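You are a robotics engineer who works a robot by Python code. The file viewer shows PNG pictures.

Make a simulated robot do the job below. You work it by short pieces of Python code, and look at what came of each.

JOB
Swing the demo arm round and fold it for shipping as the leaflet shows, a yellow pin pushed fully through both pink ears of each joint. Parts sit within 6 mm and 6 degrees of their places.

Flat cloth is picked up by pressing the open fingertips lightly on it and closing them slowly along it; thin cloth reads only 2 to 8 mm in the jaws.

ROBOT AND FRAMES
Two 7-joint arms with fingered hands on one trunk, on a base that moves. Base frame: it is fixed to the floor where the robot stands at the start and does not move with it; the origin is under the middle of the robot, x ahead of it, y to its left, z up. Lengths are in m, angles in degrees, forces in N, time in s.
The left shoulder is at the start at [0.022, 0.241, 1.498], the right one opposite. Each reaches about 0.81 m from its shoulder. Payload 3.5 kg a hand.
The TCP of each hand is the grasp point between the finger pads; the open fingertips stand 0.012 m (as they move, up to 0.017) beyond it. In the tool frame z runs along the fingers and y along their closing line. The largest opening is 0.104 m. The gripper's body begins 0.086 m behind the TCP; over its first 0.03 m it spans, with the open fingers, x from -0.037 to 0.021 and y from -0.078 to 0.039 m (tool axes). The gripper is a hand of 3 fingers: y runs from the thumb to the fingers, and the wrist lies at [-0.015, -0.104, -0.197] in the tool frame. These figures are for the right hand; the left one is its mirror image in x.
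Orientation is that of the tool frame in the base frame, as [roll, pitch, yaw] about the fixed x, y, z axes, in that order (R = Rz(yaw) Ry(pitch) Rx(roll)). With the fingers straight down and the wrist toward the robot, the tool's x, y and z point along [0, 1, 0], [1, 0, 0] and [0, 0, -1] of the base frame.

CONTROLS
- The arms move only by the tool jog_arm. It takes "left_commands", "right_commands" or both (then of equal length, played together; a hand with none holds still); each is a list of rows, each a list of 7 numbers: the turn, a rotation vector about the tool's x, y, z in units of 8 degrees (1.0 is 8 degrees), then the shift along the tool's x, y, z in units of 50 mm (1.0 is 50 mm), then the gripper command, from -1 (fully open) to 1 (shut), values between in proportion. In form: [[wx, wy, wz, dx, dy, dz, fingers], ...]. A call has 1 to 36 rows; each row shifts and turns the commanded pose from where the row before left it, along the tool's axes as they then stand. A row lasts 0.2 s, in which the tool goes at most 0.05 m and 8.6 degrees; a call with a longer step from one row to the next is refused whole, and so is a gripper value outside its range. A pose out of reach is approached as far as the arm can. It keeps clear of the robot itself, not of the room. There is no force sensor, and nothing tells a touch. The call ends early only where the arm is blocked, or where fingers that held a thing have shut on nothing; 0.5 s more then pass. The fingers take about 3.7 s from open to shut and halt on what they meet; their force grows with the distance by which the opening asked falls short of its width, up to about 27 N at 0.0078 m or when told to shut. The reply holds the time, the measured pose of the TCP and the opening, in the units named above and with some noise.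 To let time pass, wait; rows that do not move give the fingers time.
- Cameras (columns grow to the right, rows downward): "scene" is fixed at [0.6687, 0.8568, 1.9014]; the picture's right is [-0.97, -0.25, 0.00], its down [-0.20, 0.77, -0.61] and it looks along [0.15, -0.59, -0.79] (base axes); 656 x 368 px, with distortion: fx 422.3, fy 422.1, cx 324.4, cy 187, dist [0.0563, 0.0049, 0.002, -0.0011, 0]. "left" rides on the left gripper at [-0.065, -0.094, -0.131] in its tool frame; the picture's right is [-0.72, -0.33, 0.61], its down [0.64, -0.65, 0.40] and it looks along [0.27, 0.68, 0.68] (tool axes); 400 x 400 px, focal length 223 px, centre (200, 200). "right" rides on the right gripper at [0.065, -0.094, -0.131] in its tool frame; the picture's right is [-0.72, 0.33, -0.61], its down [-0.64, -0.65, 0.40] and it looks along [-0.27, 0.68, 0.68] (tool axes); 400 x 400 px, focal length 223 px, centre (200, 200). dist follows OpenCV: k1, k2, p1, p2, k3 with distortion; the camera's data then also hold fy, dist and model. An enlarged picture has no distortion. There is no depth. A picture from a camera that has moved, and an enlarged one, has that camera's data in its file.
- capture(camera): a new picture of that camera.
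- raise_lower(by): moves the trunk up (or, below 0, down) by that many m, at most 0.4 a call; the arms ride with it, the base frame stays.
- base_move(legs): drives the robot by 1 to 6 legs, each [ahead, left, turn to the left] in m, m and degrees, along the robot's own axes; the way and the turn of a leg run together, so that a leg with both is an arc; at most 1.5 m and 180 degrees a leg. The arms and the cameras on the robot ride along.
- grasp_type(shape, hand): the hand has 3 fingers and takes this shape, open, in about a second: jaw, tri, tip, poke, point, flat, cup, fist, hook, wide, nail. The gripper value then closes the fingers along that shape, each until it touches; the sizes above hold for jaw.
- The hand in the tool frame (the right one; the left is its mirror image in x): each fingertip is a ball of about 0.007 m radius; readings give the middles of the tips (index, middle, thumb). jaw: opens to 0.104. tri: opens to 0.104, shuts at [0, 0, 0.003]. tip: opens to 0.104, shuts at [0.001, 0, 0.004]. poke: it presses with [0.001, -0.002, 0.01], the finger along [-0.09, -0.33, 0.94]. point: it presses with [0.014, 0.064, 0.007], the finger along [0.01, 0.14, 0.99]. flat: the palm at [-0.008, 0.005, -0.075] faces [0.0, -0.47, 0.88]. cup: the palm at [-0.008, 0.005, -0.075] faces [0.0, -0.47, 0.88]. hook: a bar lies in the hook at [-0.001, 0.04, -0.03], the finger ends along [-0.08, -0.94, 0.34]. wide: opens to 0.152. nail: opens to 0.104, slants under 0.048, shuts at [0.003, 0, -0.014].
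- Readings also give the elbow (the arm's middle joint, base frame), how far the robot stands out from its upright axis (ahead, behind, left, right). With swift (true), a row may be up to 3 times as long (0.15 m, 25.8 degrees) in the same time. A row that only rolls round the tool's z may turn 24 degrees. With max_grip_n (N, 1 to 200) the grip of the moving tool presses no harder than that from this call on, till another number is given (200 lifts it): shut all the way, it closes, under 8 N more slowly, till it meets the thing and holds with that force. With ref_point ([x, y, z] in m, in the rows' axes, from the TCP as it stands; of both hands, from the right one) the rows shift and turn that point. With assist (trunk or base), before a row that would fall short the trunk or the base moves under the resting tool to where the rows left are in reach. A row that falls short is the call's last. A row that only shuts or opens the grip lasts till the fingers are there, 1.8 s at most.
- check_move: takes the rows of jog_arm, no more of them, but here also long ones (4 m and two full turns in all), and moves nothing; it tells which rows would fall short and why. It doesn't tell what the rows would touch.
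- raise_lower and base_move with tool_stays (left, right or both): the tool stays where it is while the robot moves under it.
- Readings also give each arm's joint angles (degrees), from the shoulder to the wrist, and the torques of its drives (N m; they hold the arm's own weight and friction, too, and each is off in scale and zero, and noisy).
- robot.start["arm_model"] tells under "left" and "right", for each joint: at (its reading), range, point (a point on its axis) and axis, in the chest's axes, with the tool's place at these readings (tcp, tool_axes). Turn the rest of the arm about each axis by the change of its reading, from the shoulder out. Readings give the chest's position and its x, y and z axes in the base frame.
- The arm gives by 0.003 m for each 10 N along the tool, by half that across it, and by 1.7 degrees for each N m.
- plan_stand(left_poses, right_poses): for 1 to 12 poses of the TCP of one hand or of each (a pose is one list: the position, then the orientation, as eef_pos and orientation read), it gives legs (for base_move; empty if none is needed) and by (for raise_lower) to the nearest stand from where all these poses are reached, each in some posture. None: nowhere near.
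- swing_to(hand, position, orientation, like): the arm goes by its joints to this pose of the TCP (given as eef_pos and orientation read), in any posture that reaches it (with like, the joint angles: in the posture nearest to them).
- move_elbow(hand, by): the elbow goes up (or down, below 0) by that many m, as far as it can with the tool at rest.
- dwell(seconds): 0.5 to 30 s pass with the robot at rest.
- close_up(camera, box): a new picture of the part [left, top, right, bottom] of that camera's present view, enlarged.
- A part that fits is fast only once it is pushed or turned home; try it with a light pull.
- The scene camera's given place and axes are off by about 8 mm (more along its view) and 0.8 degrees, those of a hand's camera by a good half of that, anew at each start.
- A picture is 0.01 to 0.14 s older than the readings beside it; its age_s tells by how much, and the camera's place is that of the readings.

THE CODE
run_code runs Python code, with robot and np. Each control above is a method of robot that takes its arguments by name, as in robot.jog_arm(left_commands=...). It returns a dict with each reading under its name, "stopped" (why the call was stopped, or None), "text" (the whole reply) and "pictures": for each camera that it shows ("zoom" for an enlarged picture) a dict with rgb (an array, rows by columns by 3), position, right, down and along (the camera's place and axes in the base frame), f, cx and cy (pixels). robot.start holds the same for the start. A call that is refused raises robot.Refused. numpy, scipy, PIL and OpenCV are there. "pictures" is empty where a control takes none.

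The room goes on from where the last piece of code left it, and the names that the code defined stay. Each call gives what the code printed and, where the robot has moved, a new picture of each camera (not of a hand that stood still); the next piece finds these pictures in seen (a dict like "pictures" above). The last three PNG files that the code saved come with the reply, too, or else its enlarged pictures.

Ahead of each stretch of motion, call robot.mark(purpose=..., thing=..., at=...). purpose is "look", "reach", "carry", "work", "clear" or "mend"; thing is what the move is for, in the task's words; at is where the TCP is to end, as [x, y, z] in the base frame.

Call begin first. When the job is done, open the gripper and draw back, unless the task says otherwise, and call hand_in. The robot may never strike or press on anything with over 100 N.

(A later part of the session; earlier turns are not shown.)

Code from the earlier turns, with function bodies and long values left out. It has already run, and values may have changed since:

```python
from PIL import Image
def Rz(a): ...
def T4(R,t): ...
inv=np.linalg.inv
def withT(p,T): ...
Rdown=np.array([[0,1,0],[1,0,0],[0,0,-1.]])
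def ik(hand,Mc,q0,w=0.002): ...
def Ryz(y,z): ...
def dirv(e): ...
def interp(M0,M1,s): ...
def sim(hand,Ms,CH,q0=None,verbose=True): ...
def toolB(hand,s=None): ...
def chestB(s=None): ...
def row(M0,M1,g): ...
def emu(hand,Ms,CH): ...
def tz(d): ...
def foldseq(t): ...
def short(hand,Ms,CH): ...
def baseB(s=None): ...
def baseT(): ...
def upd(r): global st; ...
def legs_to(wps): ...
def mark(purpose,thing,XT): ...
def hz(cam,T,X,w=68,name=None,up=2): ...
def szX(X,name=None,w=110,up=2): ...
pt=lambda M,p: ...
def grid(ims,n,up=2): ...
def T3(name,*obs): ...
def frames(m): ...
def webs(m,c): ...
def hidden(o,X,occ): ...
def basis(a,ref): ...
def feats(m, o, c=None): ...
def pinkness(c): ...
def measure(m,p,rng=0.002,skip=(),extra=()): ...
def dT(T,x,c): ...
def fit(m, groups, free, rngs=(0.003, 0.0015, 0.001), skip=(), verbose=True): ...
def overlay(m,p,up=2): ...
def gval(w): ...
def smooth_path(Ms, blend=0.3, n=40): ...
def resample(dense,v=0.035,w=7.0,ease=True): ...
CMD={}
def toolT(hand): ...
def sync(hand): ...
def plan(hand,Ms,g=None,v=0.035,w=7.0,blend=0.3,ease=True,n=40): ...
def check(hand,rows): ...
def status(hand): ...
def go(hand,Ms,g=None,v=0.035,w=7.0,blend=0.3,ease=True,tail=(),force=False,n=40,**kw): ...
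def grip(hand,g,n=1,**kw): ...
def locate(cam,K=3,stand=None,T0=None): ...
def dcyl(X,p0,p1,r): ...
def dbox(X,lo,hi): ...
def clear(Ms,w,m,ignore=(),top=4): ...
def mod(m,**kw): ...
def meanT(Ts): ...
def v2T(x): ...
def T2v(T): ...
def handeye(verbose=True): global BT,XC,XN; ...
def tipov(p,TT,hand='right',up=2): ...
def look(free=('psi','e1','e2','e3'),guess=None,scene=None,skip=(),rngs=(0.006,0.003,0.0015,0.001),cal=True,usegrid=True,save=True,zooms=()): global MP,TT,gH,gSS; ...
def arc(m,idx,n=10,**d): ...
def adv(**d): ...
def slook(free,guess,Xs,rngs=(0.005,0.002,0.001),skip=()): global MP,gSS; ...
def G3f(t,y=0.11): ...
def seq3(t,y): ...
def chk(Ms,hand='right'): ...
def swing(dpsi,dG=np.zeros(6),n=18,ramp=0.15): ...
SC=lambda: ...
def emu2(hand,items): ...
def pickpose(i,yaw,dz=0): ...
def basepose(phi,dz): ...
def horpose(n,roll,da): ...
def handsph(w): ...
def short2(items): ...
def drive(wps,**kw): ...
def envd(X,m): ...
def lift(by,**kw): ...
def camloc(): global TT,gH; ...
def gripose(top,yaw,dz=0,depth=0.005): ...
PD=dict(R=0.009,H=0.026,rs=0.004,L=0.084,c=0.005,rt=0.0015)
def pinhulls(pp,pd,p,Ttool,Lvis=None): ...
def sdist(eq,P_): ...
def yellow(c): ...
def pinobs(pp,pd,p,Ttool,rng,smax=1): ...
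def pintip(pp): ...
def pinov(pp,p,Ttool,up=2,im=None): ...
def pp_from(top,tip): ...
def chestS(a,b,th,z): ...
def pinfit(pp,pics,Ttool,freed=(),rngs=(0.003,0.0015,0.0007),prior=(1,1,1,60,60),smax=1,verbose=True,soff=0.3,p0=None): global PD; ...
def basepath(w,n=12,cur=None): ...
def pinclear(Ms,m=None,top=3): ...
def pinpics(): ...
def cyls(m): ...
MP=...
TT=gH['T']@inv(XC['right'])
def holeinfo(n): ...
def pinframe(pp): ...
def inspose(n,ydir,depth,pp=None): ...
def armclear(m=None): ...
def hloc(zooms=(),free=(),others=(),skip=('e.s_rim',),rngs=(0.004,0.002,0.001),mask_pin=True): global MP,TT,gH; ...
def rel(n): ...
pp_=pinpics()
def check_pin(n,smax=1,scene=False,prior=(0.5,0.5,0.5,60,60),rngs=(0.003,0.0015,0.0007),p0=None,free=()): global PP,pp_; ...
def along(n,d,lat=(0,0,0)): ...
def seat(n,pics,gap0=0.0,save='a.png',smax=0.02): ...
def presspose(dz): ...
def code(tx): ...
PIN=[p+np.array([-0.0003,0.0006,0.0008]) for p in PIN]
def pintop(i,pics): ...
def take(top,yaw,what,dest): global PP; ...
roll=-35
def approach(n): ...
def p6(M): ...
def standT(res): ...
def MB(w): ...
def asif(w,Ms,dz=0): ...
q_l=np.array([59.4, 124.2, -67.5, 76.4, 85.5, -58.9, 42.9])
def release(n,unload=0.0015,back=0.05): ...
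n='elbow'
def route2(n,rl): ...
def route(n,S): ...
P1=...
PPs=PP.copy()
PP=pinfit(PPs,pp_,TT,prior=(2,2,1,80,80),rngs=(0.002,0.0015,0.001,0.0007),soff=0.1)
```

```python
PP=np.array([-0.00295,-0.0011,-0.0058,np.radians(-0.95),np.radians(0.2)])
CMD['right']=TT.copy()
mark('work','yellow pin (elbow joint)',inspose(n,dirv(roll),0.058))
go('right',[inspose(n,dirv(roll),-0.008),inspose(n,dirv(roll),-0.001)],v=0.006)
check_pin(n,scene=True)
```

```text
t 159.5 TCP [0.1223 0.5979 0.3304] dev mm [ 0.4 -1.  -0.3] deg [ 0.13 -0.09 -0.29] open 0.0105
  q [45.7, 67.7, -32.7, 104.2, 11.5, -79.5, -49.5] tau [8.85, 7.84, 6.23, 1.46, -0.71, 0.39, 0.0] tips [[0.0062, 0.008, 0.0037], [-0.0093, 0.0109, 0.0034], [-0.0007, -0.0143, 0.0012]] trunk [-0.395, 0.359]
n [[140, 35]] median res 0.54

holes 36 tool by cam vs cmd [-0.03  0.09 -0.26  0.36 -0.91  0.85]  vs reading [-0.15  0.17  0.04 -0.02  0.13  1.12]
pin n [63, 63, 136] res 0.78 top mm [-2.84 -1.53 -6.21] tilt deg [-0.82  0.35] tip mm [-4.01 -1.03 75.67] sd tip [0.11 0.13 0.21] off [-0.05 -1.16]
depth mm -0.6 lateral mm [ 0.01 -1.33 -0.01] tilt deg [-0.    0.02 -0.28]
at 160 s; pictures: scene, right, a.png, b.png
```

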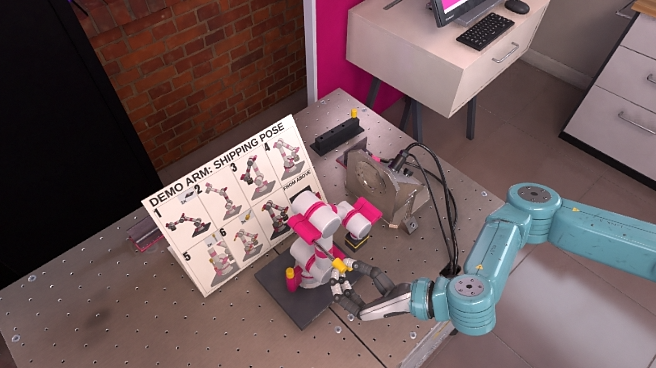

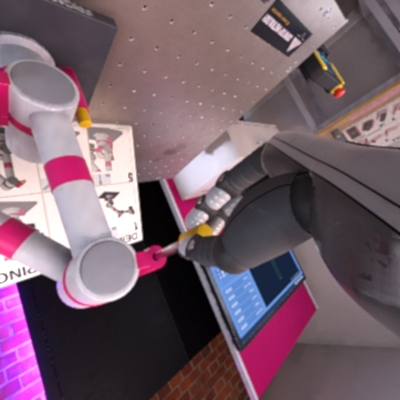

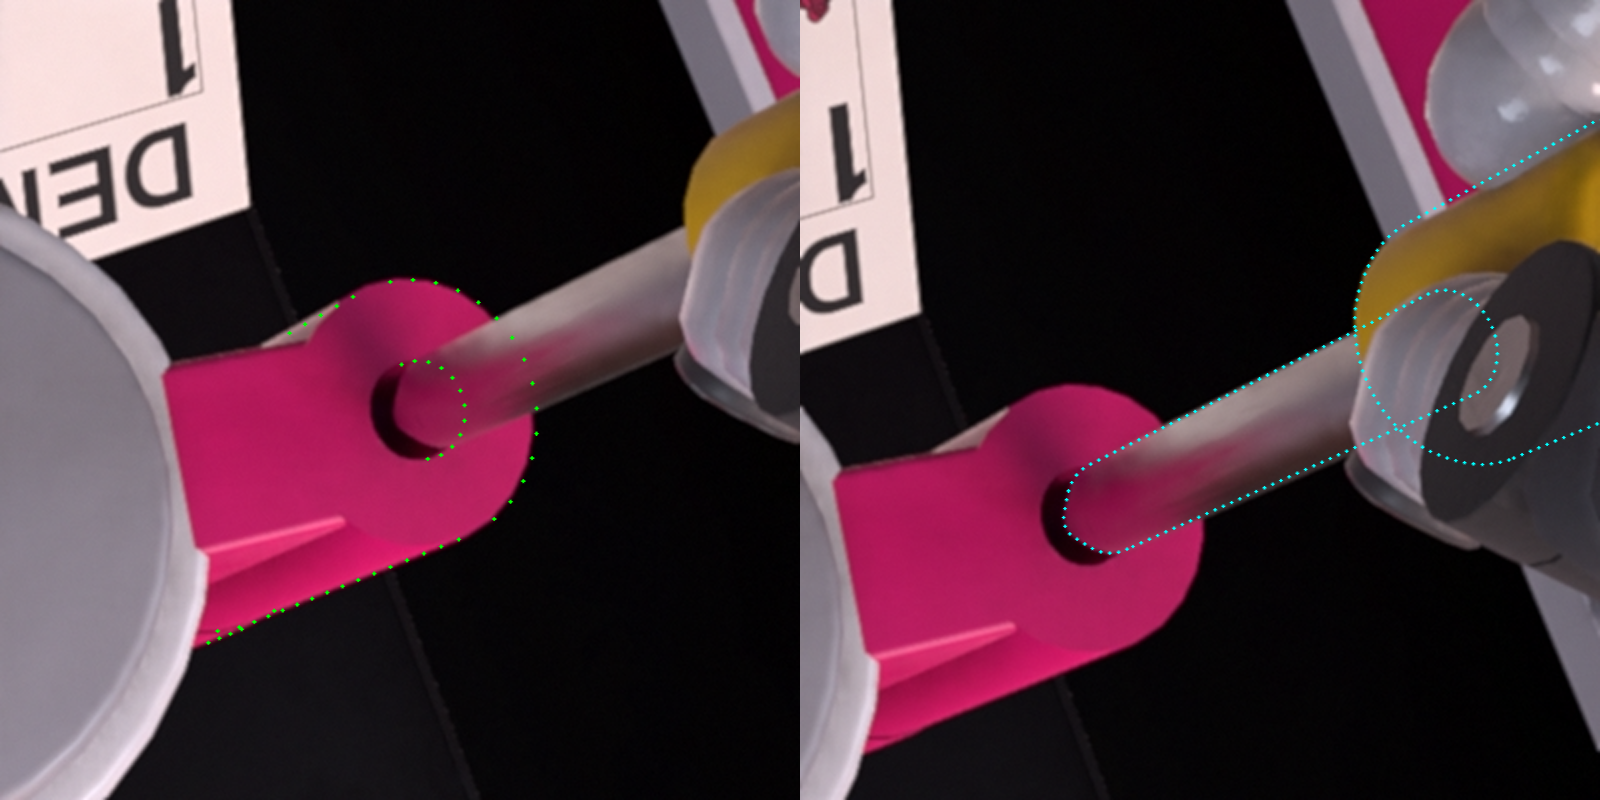

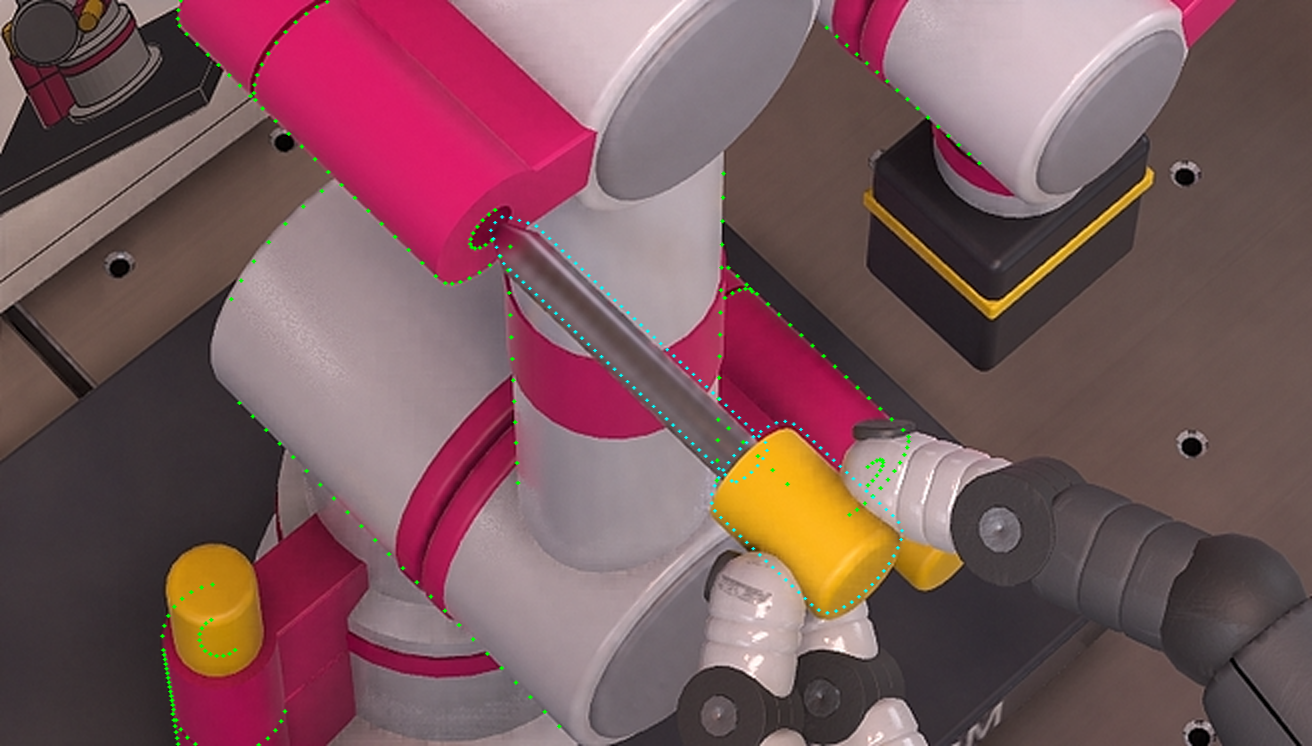

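```python
lat=(0,0.0007,-0.0002)
go('right',[along(n,0.003,lat),along(n,0.016,lat)],v=0.005)
check_pin(n,smax=0.06,scene=True)
```

```text
t 161.2 TCP [0.1393 0.5977 0.33  ] dev mm [ 1.1 -1.7  0.7] deg [ 0.13 -0.09 -0.29] open 0.0105
  q [45.7, 68.1, -32.5, 101.2, 12.0, -76.4, -50.4] tau [8.85, 7.91, 6.31, 1.72, -0.63, 0.26, 0.0] tips [[0.0062, 0.008, 0.0037], [-0.0093, 0.0109, 0.0034], [0.0008, -0.0139, 0.002]] trunk [-0.395, 0.359]
n [[135, 30]] median res 0.48

holes 36 tool by cam vs cmd [ 0.04  0.02 -0.25  1.24 -0.19  0.4 ]  vs reading [-0.09  0.11  0.04  0.16  1.54 -0.31]
pin n [33, 41, 111] res 0.76 top mm [-2.9  -1.51 -5.74] tilt deg [-1.12  0.2 ] tip mm [-4.5  -1.22 76.13] sd tip [0.23 0.21 0.2 ] off [ 0.07 -0.53]
depth mm 15.4 lateral mm [ 0.   -0.44 -0.73] tilt deg [-0.    0.06  0.14]
at 161 s; pictures: scene, right, a.png, b.png
```

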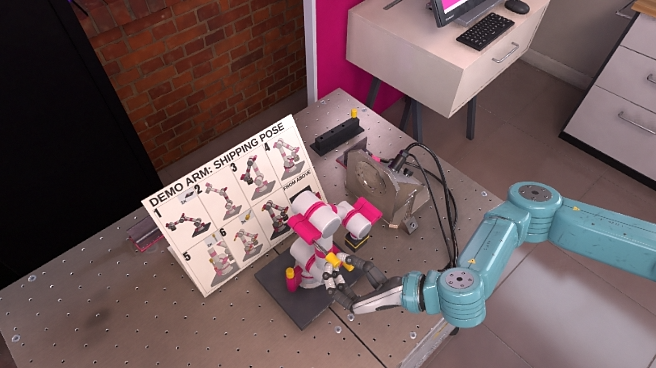

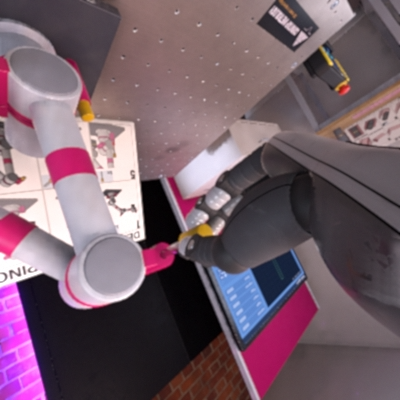

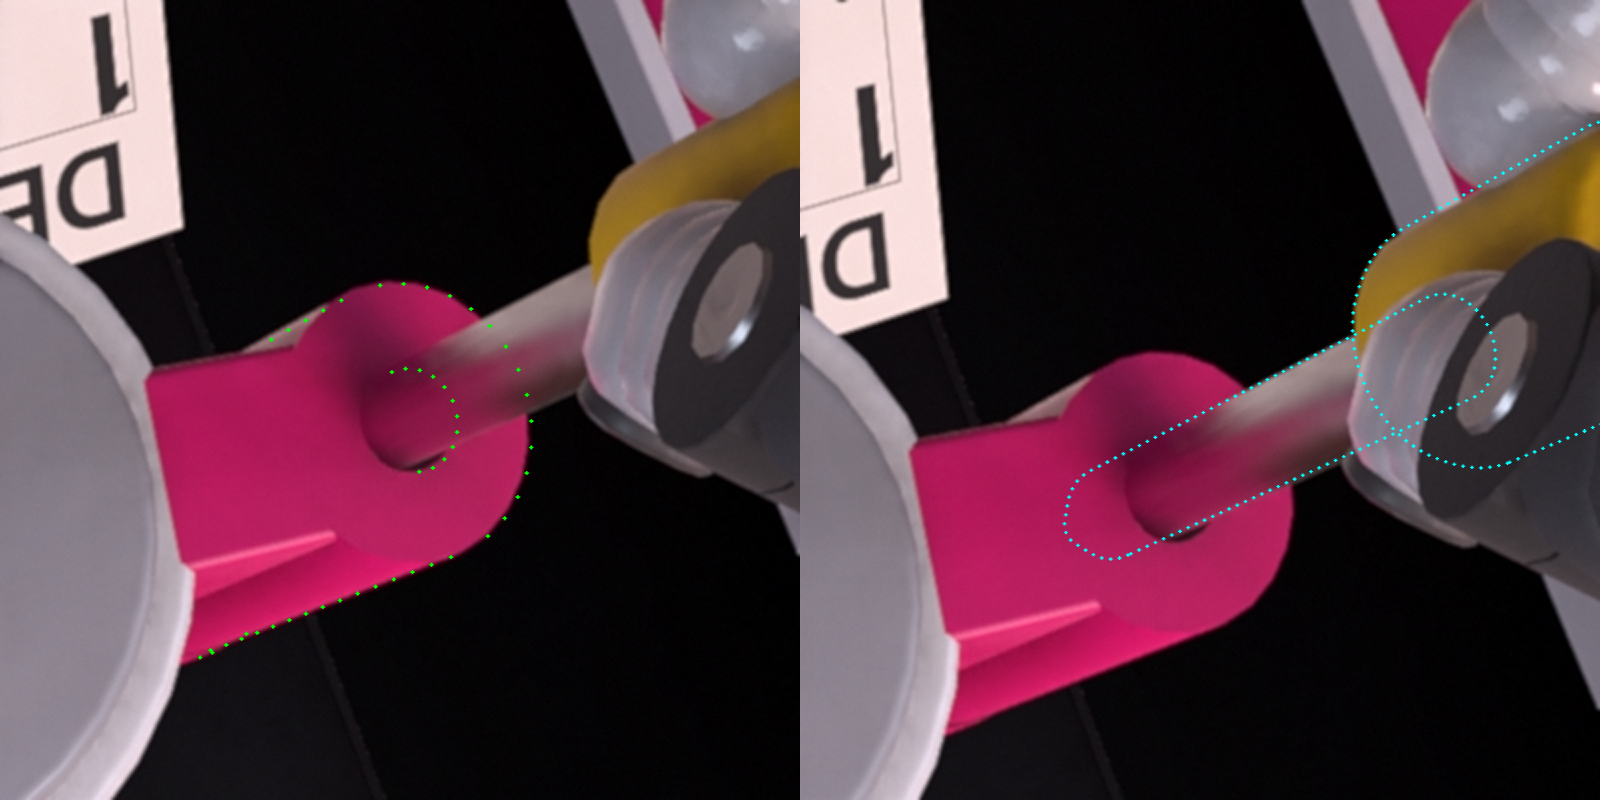

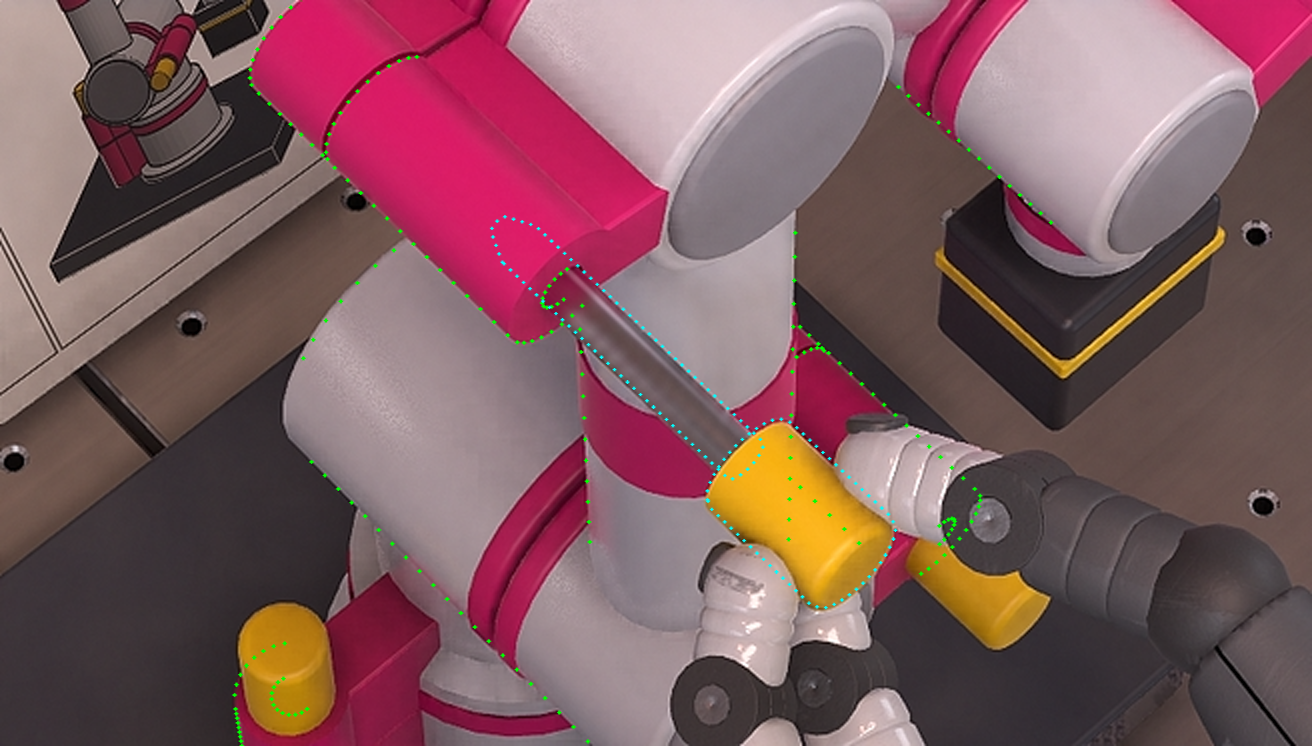

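```python
lat=(0,0.0002,0.0006)
go('right',[along(n,0.008,lat),along(n,0.0585-0.0154+0.0028,lat)],v=0.006)
check_pin(n,smax=0.024,prior=(0.5,0.5,2,10,10),scene=True)
seat(n,[withT(gH['pics'][1],gH['T']), szX(holeinfo(n)[0])],save=None)
```

```text
t 163.5 TCP [0.1823 0.5991 0.3308] dev mm [ 0.5 -1.2 -2.2] deg [ 0.09  0.03 -0.29] open 0.0102
  q [46.9, 68.5, -31.8, 92.4, 14.1, -68.3, -54.3] tau [9.91, 9.85, 7.23, 0.6, -1.25, 0.51, -0.09] tips [[0.0062, 0.008, 0.0037], [-0.0093, 0.0109, 0.0034], [0.0008, -0.0139, 0.002]] trunk [-0.395, 0.359]
n [[97, 11]] median res 0.45

holes 35 tool by cam vs cmd [ 0.05 -0.02 -0.22  0.96 -0.64 -2.89]  vs reading [-0.04 -0.05  0.07  0.45  0.55 -0.68]
pin n [5, 17, 71] res 0.67 top mm [-2.87 -1.23 -5.6 ] tilt deg [-1.31  0.18] tip mm [-4.75 -0.97 76.27] sd tip [0.56 0.55 0.21] off [ 0.03 -0.21]
depth mm 58.2 lateral mm [ 0.   -0.04  0.52] tilt deg [-0.    0.17  0.35]
elbow gap under head mm -1.45 lateral [-0.05 -0.05]
at 164 s; pictures: scene, right, a.png, b.png
```

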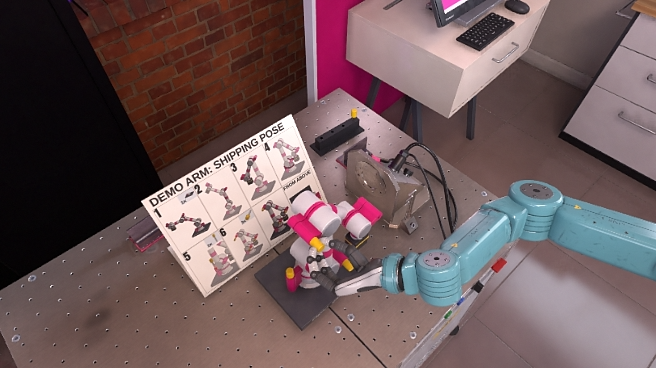

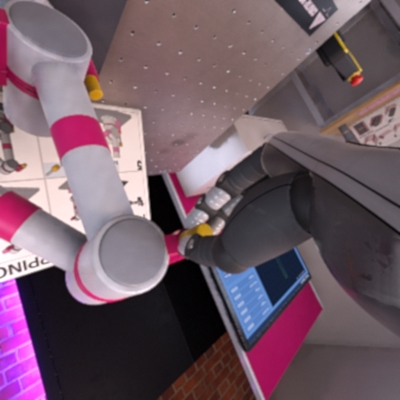

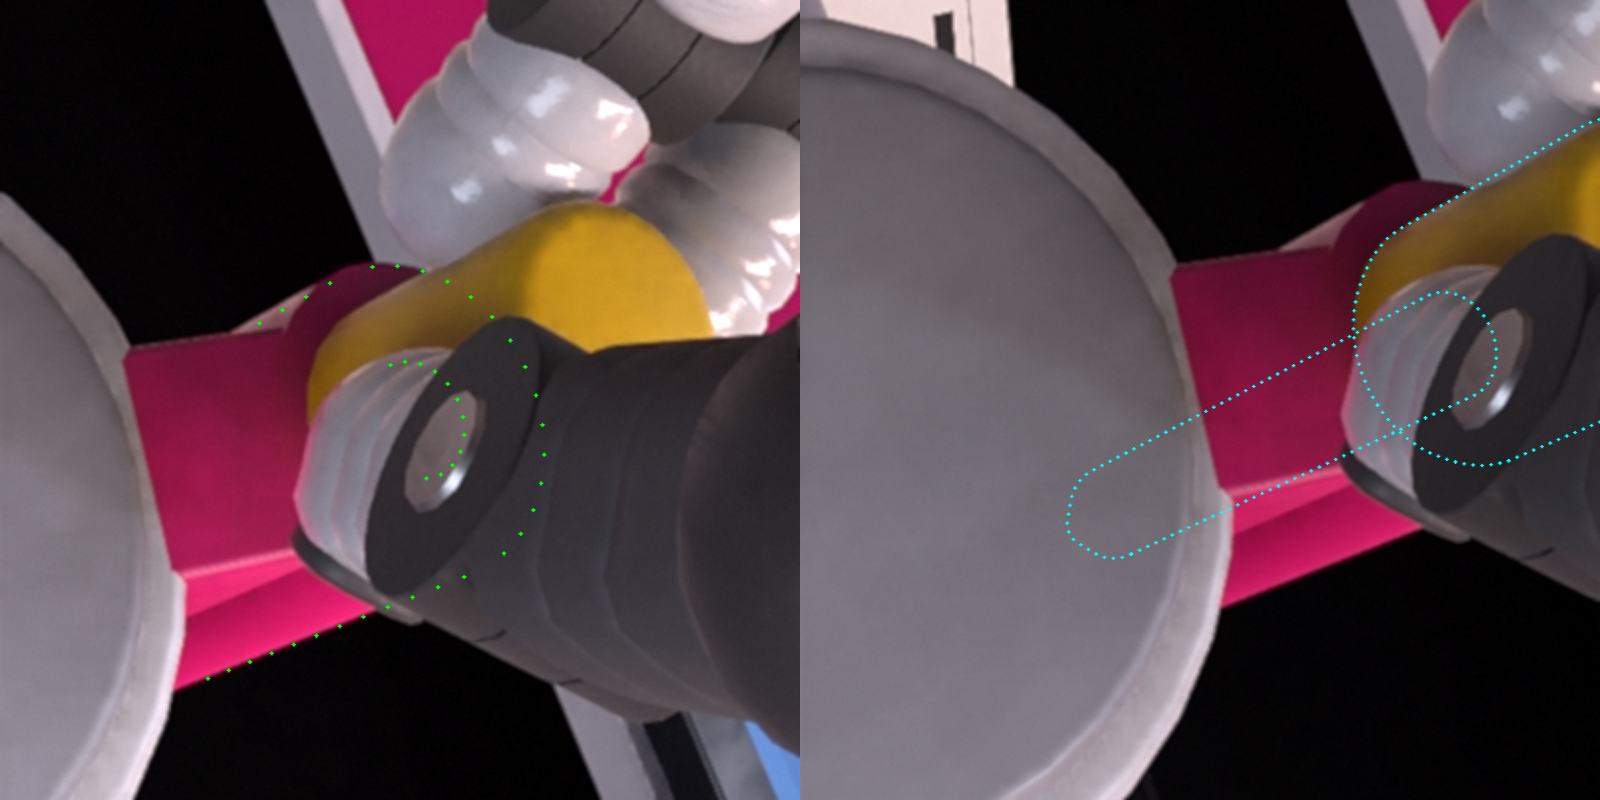

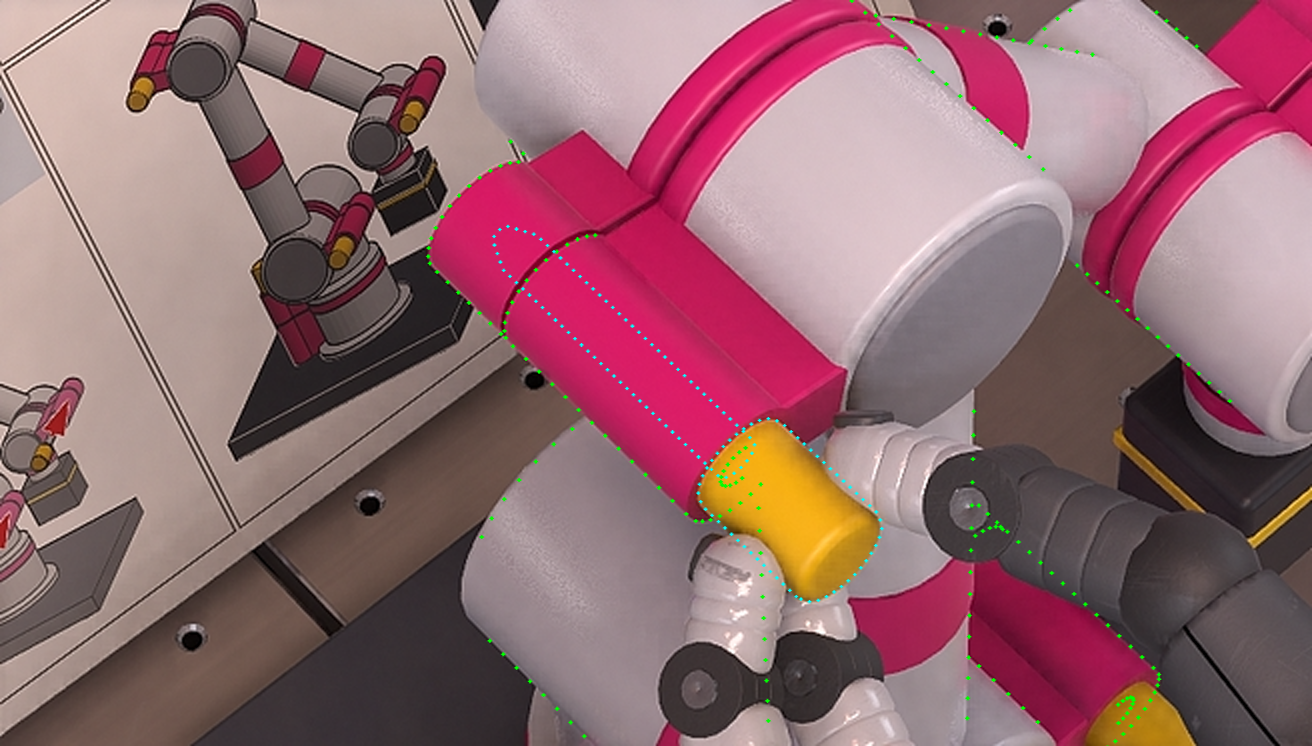

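```python
release(n,unload=0.002)
Image.fromarray(pinov([0,0,-PD['H']+0.0011,0,0],szX(holeinfo(n)[0]),T4(Ryz([0.3,1,0.2],holeinfo(n)[1]),holeinfo(n)[0]))).save('b.png')
i=3;yaw=0;wr=(-0.31,0.125,78)
endp=T4(Rz(yaw)@Rdown,[0.535,0.13,0.30])
car=MB(baseT())@inv(MB(wr))@endp
r1=along(n,-0.02,(0,-0.02,0))
m_=interp(r1,car,0.5);m_[:3,3]=[0.14,0.41,0.33]
rows,ps=plan('right',[r1,m_,car],gval(0.04),v=0.045,w=8,blend=0.35)
print(len(rows),check('right',rows));print(clear(ps,0.04,MP));print(clear([X@car for X in basepath(wr)],0.04,MP))
print(chk([r1,m_,car]+asif((-0.325,0.135,78),[gripose(PIN[3],yaw,0.045),gripose(PIN[3],yaw,-0.005)])))
names,Pp,Rr=handsph(0.04);h_,a_=holeinfo(n)
print(min((dcyl(Pp@M[:3,:3].T+M[:3,3],h_,h_-a_*0.025,0.009)-Rr).min() for M in ps))
```

```text
t 164.4 TCP [0.1827 0.5989 0.331 ] dev mm [ 0.4 -1.5  0.2] deg [ 0.21 -0.03 -0.39] open 0.0194
  q [46.9, 68.5, -31.7, 92.5, 14.0, -68.4, -54.2] tau [9.85, 8.19, 6.11, 1.36, -0.64, 0.38, -0.03] tips [[0.0073, 0.0156, 0.0046], [-0.0102, 0.0158, 0.0044], [0.0008, -0.018, 0.0027]] trunk [-0.395, 0.359]
t 164.9 TCP [0.1825 0.599  0.331 ] dev mm [ 0.4 -1.4 -0. ] deg [ 0.06 -0.2  -0.39] open 0.034
  q [46.9, 68.5, -31.7, 92.5, 14.0, -68.4, -54.2] tau [9.14, 7.66, 6.02, 1.62, -0.65, 0.33, -0.02] tips [[0.0063, 0.0231, 0.0036], [-0.0107, 0.0243, 0.0042], [0.0003, -0.0243, 0.003]] trunk [-0.395, 0.359]
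t 166.4 TCP [0.1337 0.598  0.3313] dev mm [ 0.4 -2.  -0.8] deg [ 0.21 -0.03 -0.19] open 0.034
  q [45.7, 67.7, -32.2, 102.1, 11.8, -77.4, -50.5] tau [9.3, 7.85, 6.04, 1.09, -0.71, 0.33, -0.04] tips [[0.0063, 0.0231, 0.0036], [-0.0107, 0.0243, 0.0042], [0.0003, -0.0243, 0.003]] trunk [-0.395, 0.359]
n [[126, 23]] median res 0.38

holes 34 tool by cam vs cmd [ 0.05 -0.12 -0.2   0.81 -0.72 -1.43]  vs reading [-0.15 -0.09 -0.01  0.36  1.28 -0.6 ]
elbow gap under head mm -1.18 lateral [ 0.64 -0.21]
20 every row is in reach
[('h2', (0.0513, 'tip', 6)), ('t1', (0.0611, 'tip', 4)), ('e2l', (0.0654, 'tip', 0)), ('posit', (0.0831, 'tip', 18))]
[('posit', (0.0841, 'tip', 0)), ('hexkeys', (0.1209, 'tip', 0)), ('cable', (0.1315, 'tip', 5)), ('e3s', (0.1811, 'tip', 0))]
every row is in reach
0.04089621802885187
at 166 s; pictures: scene, right, b.png
```

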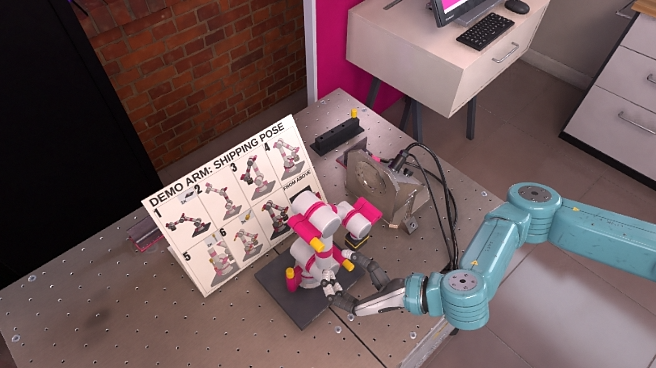

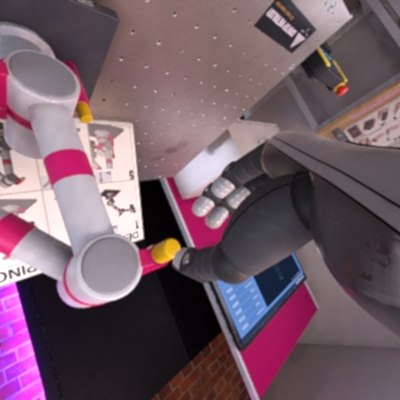

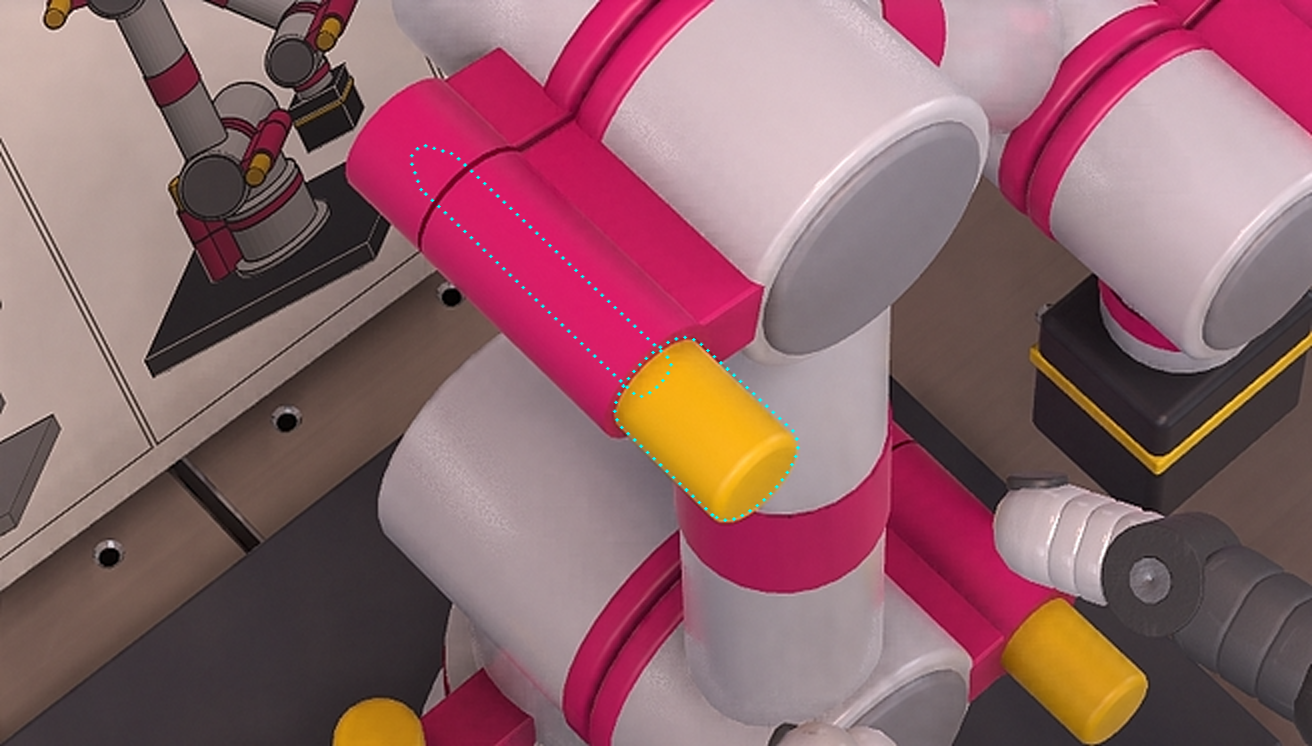

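```python
mark('reach','yellow pin (wrist joint)',gripose(PIN[i],yaw))
go('right',[r1,m_,car],gval(0.04),v=0.045,w=8,blend=0.35);armclear()
drive([wr]);armclear()
camloc();CMD['right']=TT.copy()
pre=gripose(PIN[i],yaw,0.045)
tx=chk([pre,gripose(PIN[i],yaw,-0.006)]);print(tx);assert 'every row' in tx
assert np.linalg.norm(TT[:3,3]-endp[:3,3])<0.03
go('right',[gripose(PIN[i],yaw,0.09),pre],gval(0.04),v=0.045)
camloc();top=pintop(i,[hz('right',gH['T'],PIN[i]+[0,0,-0.01]),szX(PIN[i])]);print(top)
```

```text
t 170.8 TCP [0.2699 0.2178 0.3019] dev mm [-1.4 -2.8 -1.9] deg [ 0.1 -0.1  0.3] open 0.0403
  q [58.7, 118.2, -65.1, 73.6, 82.3, -59.7, 44.0] tau [-1.2, 8.34, 5.97, -1.43, -0.33, 0.44, 0.09] tips [[0.007, 0.0263, 0.0043], [-0.0116, 0.0264, 0.0038], [0.0005, -0.0276, 0.0035]] trunk [-0.395, 0.359]
elbow [-0.075  0.061  0.5  ] wrist [0.166 0.203 0.5  ] [(0.25, 'posit'), (0.28, 'hexkeys'), (0.292, 'cable')]
legs [[-0.035 -0.276  0.23 ]] -> [-0.3054  0.1262 77.7696]
t 173.3 TCP [0.537  0.1259 0.3021] dev mm [-0.  0.  0.] deg [ 0.  0. -0.] open 0.0403
  q [58.7, 118.3, -65.1, 73.7, 82.1, -59.6, 44.1] tau [-0.75, 8.58, 5.79, -1.62, -0.29, 0.43, 0.06] tips [[0.007, 0.0263, 0.0043], [-0.0116, 0.0264, 0.0038], [0.0005, -0.0276, 0.0035]] trunk [-0.396, 0.358]
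elbow [ 0.192 -0.032  0.501] wrist [0.432 0.112 0.501] [(0.27, 'cable'), (0.274, 'posit'), (0.313, 'hexkeys')]
holes 46 tool by cam vs cmd [ 0.06  0.08 -0.04  2.33 -0.85 -1.71]  vs reading [ 0.06  0.08 -0.04  2.33 -0.85 -1.71]
every row is in reach
t 174.8 TCP [0.5829 0.0915 0.1298] dev mm [-3.6  0.5  0. ] deg [-0.1  -0.2   0.33] open 0.0403
  q [66.6, 102.0, -102.6, 50.7, 99.2, -31.3, 34.5] tau [-0.17, 7.33, 3.97, -2.66, -0.15, 0.52, 0.07] tips [[0.007, 0.0263, 0.0043], [-0.0116, 0.0264, 0.0038], [0.0005, -0.0276, 0.0035]] trunk [-0.396, 0.358]
holes 31 tool by cam vs cmd [-0.05 -0.09  0.26 -1.08  1.11 -0.93]  vs reading [ 0.05  0.11 -0.07  2.51  0.61 -0.96]
pin offset mm [-0.5   0.38  0.14] [ 0.13 -0.19]
[0.5838 0.0928 0.0899]
at 175 s; pictures: scene, right, left, a.png
```

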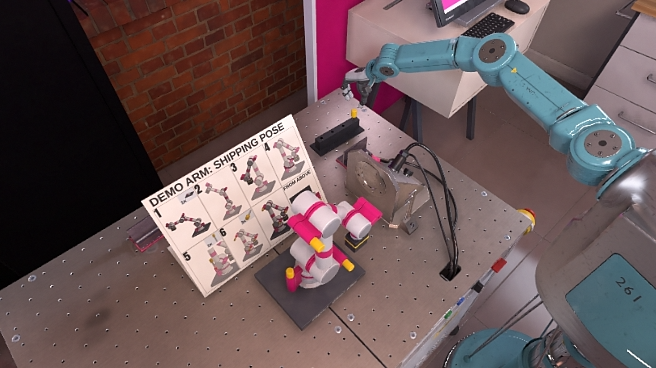

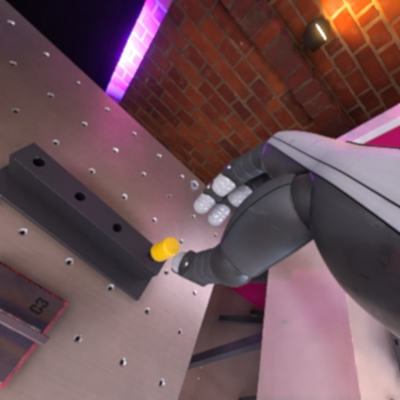

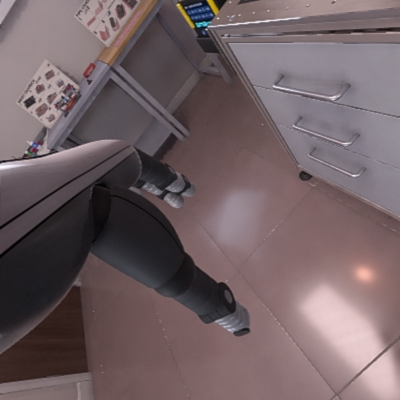

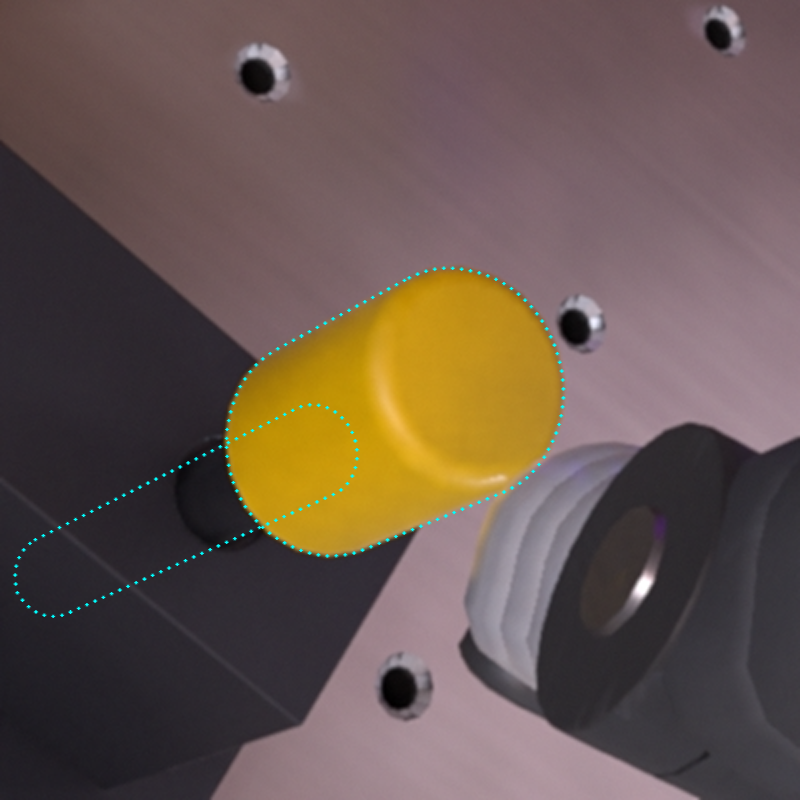

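```python
n='wrist'
TT=TT@T4(np.eye(3),[0.0007,0,0])
take(top,yaw,n,inspose(n,dirv(roll),0.0))
CMD['right']=TT.copy()
lf2=T4(Rz(0)@Rdown,[0.49,0.13,0.325]);up=CMD['right'].copy();up[2,3]+=0.06
def route(n,S):
    pre=inspose(n,dirv(roll),-0.02);ap=inspose(n,dirv(roll),-0.04);ap[:3,3]+=[0,-0.003,0.015]
    m1=interp(S,pre,0.6);m1[:3,3]=[0.11,0.34,0.30]
    return [m1,ap,pre]
for w in [(-0.575,0.10,78),(-0.575,0.16,78),(-0.575,0.22,78)]:
    S=MB(w)@inv(MB(baseT()))@lf2;m1,ap,pre=route(n,S)
    Ms=[interp(S,m1,0.5),m1,interp(m1,ap,0.5),ap,pre,inspose(n,dirv(roll),0.061)]
    print(w,S[:3,3],chk([up,lf2]+asif(w,Ms)))
    bp=[X@lf2 for X in basepath(w)];print('  ',pinclear(bp),clear(bp,0.018,MP)[:2]);print('  ',pinclear(Ms[:-1]),clear(Ms,0.034,MP,top=6))
    q=q_l.copy();CH=chestS(*w,0.423)
    for M in [S]+Ms:
        q,e,er=ik('right',inv(CH)@M,q)
        print('     ',q.round(0))
```

```text
t 176.3 TCP [0.582  0.0925 0.0827] dev mm [-2.2 -0.9  1.6] deg [-0.   -0.2  -0.17] open 0.0356
  q [66.8, 95.8, -116.3, 45.5, 113.6, -22.6, 29.9] tau [1.31, 6.94, 2.63, -3.94, 0.04, 0.56, -0.01] tips [[0.0057, 0.024, 0.0039], [-0.0114, 0.0244, 0.0043], [-0.0001, -0.0252, 0.0033]] trunk [-0.396, 0.358]
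holes 26 tool by cam vs cmd [-0.06 -0.22 -0.26  0.2  -1.3   0.56]  vs reading [-0.06 -0.02 -0.09  2.38 -0.43 -1.06]
pin top in tool [-2.0298  2.2986 -6.0495]
t 178.2 TCP [0.5822 0.0928 0.0825] dev mm [-1.9 -0.6  1.8] deg [-0.   -0.2  -0.17] open 0.0109
  q [66.8, 95.8, -116.3, 45.5, 113.5, -22.6, 30.0] tau [0.63, 6.86, 2.76, -3.55, -0.01, 0.38, 0.04] tips [[0.0059, 0.0089, 0.0038], [-0.0113, 0.0106, 0.0035], [0.0013, -0.015, 0.0023]] trunk [-0.396, 0.358]
t 180.1 TCP [0.5825 0.0911 0.1517] dev mm [-3.6  0.3  2.1] deg [ 0.36  0.32 -0.01] open 0.0099
  q [65.7, 104.3, -96.9, 52.3, 97.2, -35.0, 33.1] tau [0.55, 7.27, 4.29, -2.96, -0.05, 0.45, 0.01] tips [[0.0059, 0.0089, 0.0038], [-0.0113, 0.0106, 0.0035], [-0.0001, -0.0155, 0.0022]] trunk [-0.396, 0.358]
holes 29 tool by cam vs cmd [ 0.31  0.28  0.07 -0.43  0.8   0.23]  vs reading [-0.05 -0.04  0.08  3.17  0.49 -1.83]
pin n [76, 75, 120] res 0.54 top mm [-2.66 -2.15 -5.69] tilt deg [1.2  2.45] tip mm [-0.94  1.35 76.1 ] sd tip [0.15 0.21 0.39] off [-1.18 -0.37]
(-0.575, 0.1, 78) [0.2202 0.1071 0.325 ] every row is in reach
   [('cable', (0.084, 11)), ('cable2', (0.1105, 11)), ('posit', (0.1206, 3))] [('cable', (0.152, 'tip', 7)), ('posit', (0.1603, 'tip', 3))]
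   [('e3l', (0.0171, 4)), ('h3', (0.0331, 4)), ('bx', (0.0476, 4))] [('e3l', (0.0083, 'tip', 5)), ('h3', (0.0101, 'tip', 5)), ('bx', (0.0157, 'tip', 5)), ('e3s', (0.0497, 'tip', 5)), ('t2', (0.0556, 'tip', 5)), ('posit', (0.0688, 'tip', 5))]
      [ 59. 127. -64.  88.  82. -62.  51.]
      [ 47. 116. -50. 111.  52. -76.  52.]
      [ 51.  88. -49. 118.  23. -97.  19.]
      [ 45.  86. -56. 121.   9. -90.   4.]
      [ 41.  84. -63. 119.  -2. -79. -13.]
      [ 40.  83. -63. 114.  -3. -75. -12.]
      [ 41.  85. -63.  99.  -2. -58. -12.]
(-0.575, 0.16, 78) [0.2202 0.1671 0.325 ] every row is in reach
   [('cable', (0.084, 6)), ('posit', (0.0927, 11)), ('hexkeys', (0.1014, 11))] [('posit', (0.1309, 'tip', 11)), ('cable', (0.152, 'tip', 7))]
   [('e3l', (0.0171, 4)), ('h3', (0.0331, 4)), ('bx', (0.0476, 4))] [('e3l', (0.0083, 'tip', 5)), ('h3', (0.0101, 'tip', 5)), ('bx', (0.0157, 'tip', 5)), ('e3s', (0.0497, 'tip', 5)), ('t2', (0.0556, 'tip', 5)), ('posit', (0.0688, 'tip', 5))]
      [ 59. 127. -64.  88.  82. -62.  51.]
      [ 49. 122. -56. 114.  53. -71.  52.]
      [ 37. 106. -45. 128.  29. -88.  32.]
      [ 28. 101. -49. 130.  11. -85.  17.]
      [ 21.  96. -53. 128.  -5. -78.  -1.]
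      [ 20.  95. -54. 123.  -6. -74.   0.]
      [ 21.  96. -54. 107.  -6. -58.   2.]
(-0.575, 0.22, 78) [0.2202 0.2271 0.325 ] every row is in reach
   [('posit', (0.045, 11)), ('hexkeys', (0.0748, 11)), ('cable', (0.0889, 5))] [('posit', (0.1061, 'tip', 11)), ('hexkeys', (0.1424, 'tip', 11))]
   [('e3l', (0.0171, 4)), ('h3', (0.0331, 4)), ('posit', (0.0475, 0))] [('e3l', (0.0083, 'tip', 5)), ('h3', (0.0101, 'tip', 5)), ('bx', (0.0157, 'tip', 5)), ('e3s', (0.0497, 'tip', 5)), ('t2', (0.0556, 'tip', 5)), ('posit', (0.0688, 'tip', 5))]
      [ 59. 127. -64.  88.  82. -62.  51.]
      [ 52. 127. -61. 116.  53. -67.  51.]
      [ 41. 121. -57. 135.  28. -78.  40.]
      [ 30. 114. -62. 137.   7. -80.  29.]
      [ 20. 107. -65. 135. -11. -77.  13.]
      [ 20. 105. -66. 129. -13. -74.  14.]
      [ 20. 106. -65. 113. -14. -57.  18.]
at 180 s; pictures: scene, right, a.png
```

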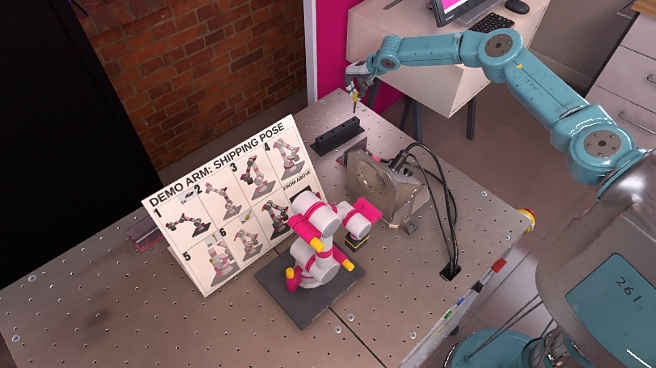

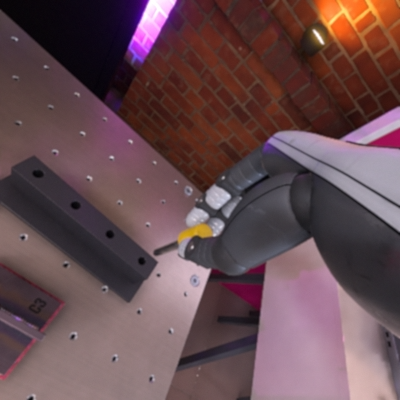

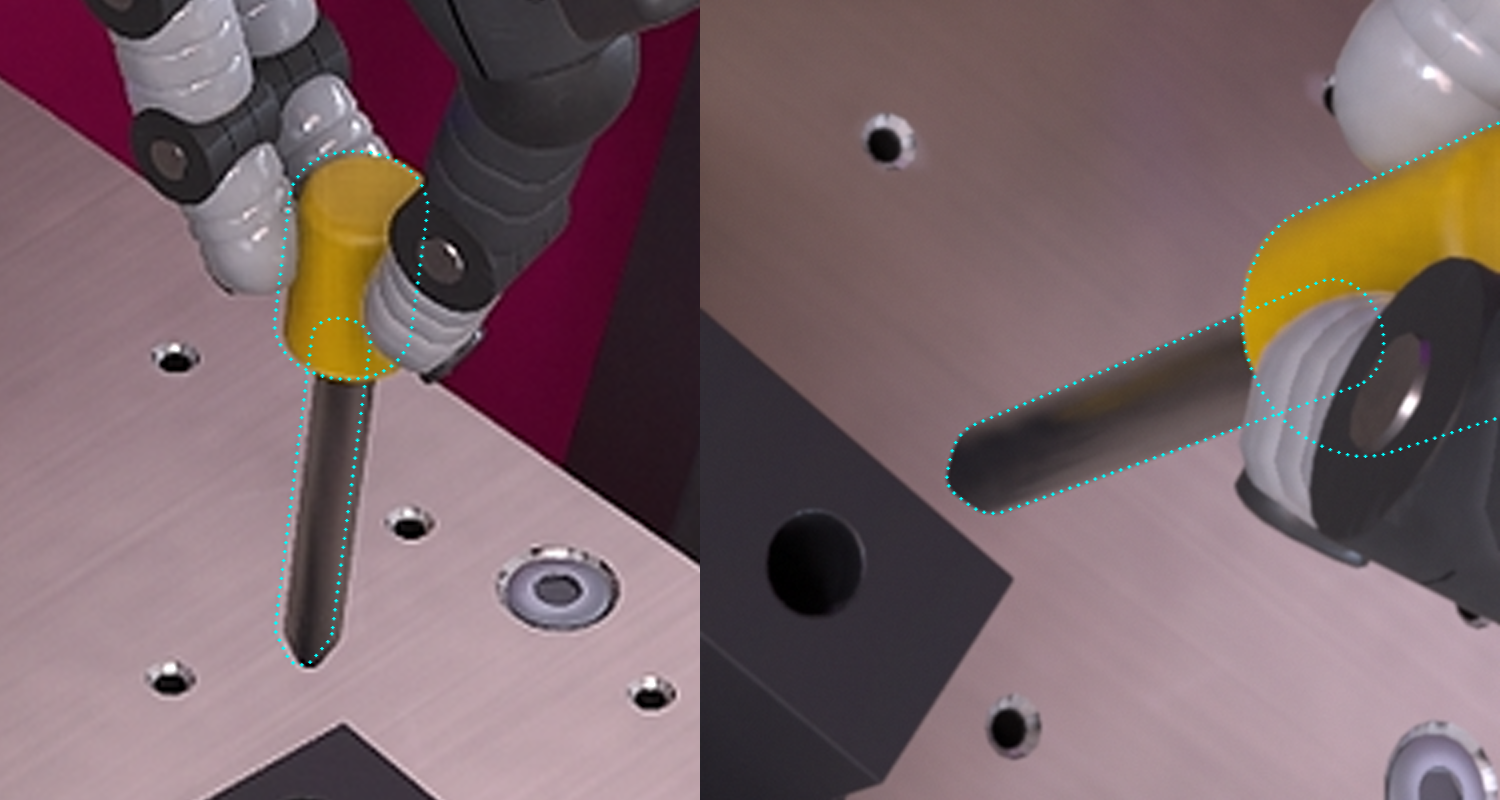

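```python
w=(-0.575,0.14,78);lf2=T4(Rz(0)@Rdown,[0.48,0.14,0.315])
bp=[X@lf2 for X in basepath(w)];pc=pinclear(bp);print(pc);assert pc[0][1][0]>0.035
go('right',[up,lf2],v=0.045)
drive([w]);camloc();CMD['right']=TT.copy()
Fs=frames(MP);slook(('psi','e1','e2','e3'),{},[holeinfo(n)[0],pt(Fs[3],[0.03,0,0]),pt(Fs[1],[0.01,0,0.1])])
wp=route(n,CMD['right']);rows,ps=plan('right',wp,v=0.04,w=8,blend=0.35);print(len(rows),check('right',rows),pinclear(ps,top=6),clear(ps,0.018,MP));print(holeinfo(n))
```

```text
[('cable', (0.074, 6)), ('posit', (0.0929, 10)), ('hexkeys', (0.1017, 11))]
t 182.0 TCP [0.4796 0.1377 0.3149] dev mm [-2.3 -0.4  0.1] deg [ 0.1   0.1  -0.17] open 0.01
  q [58.4, 127.3, -65.0, 92.0, 80.6, -61.2, 55.2] tau [-1.17, 7.36, 6.05, -2.3, -0.26, 0.37, 0.0] tips [[0.0059, 0.0089, 0.0038], [-0.0101, 0.0092, 0.0038], [0.0016, -0.015, 0.0031]] trunk [-0.396, 0.358]
legs [[-0.043  0.267  0.23 ]] -> [-0.5748  0.1378 77.8696]
t 184.3 TCP [0.2085 0.1544 0.3149] dev mm [ 0. -0.  0.] deg [ 0. -0.  0.] open 0.0105
  q [58.4, 127.2, -65.0, 92.1, 80.7, -61.2, 55.3] tau [-1.59, 7.84, 6.1, -1.87, -0.38, 0.39, 0.07] tips [[0.0059, 0.0089, 0.0038], [-0.0101, 0.0092, 0.0038], [0.0016, -0.015, 0.0031]] trunk [-0.396, 0.358]
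holes 32 tool by cam vs cmd [-0.09 -0.06  0.13  2.24  0.01 -1.04]  vs reading [-0.09 -0.06  0.13  2.24  0.01 -1.04]
n [[93, 93, 112]] median res 0.3
psi 180.44(0.02), e1 90.15(0.01), e2 -50.17(0.01), e3 -90.50(0.18)
errors: turret 0.48 shoulder 0.15 elbow -0.32 wrist -0.33
20 every row is in reach [('e3l', (0.0171, 19)), ('h3', (0.0331, 19)), ('bx', (0.0476, 19)), ('posit', (0.0575, 6)), ('e3s', (0.0621, 19)), ('hexkeys', (0.0713, 6))] [('e3l', (0.0846, 'tip', 19)), ('bx', (0.0913, 'tip', 19)), ('h3', (0.0916, 'tip', 19)), ('posit', (0.0991, 'tip', 4))]
(array([0.2013, 0.3999, 0.2067]), array([1.    , 0.0077, 0.    ]))
at 184 s; pictures: scene, right, left, a.png
```

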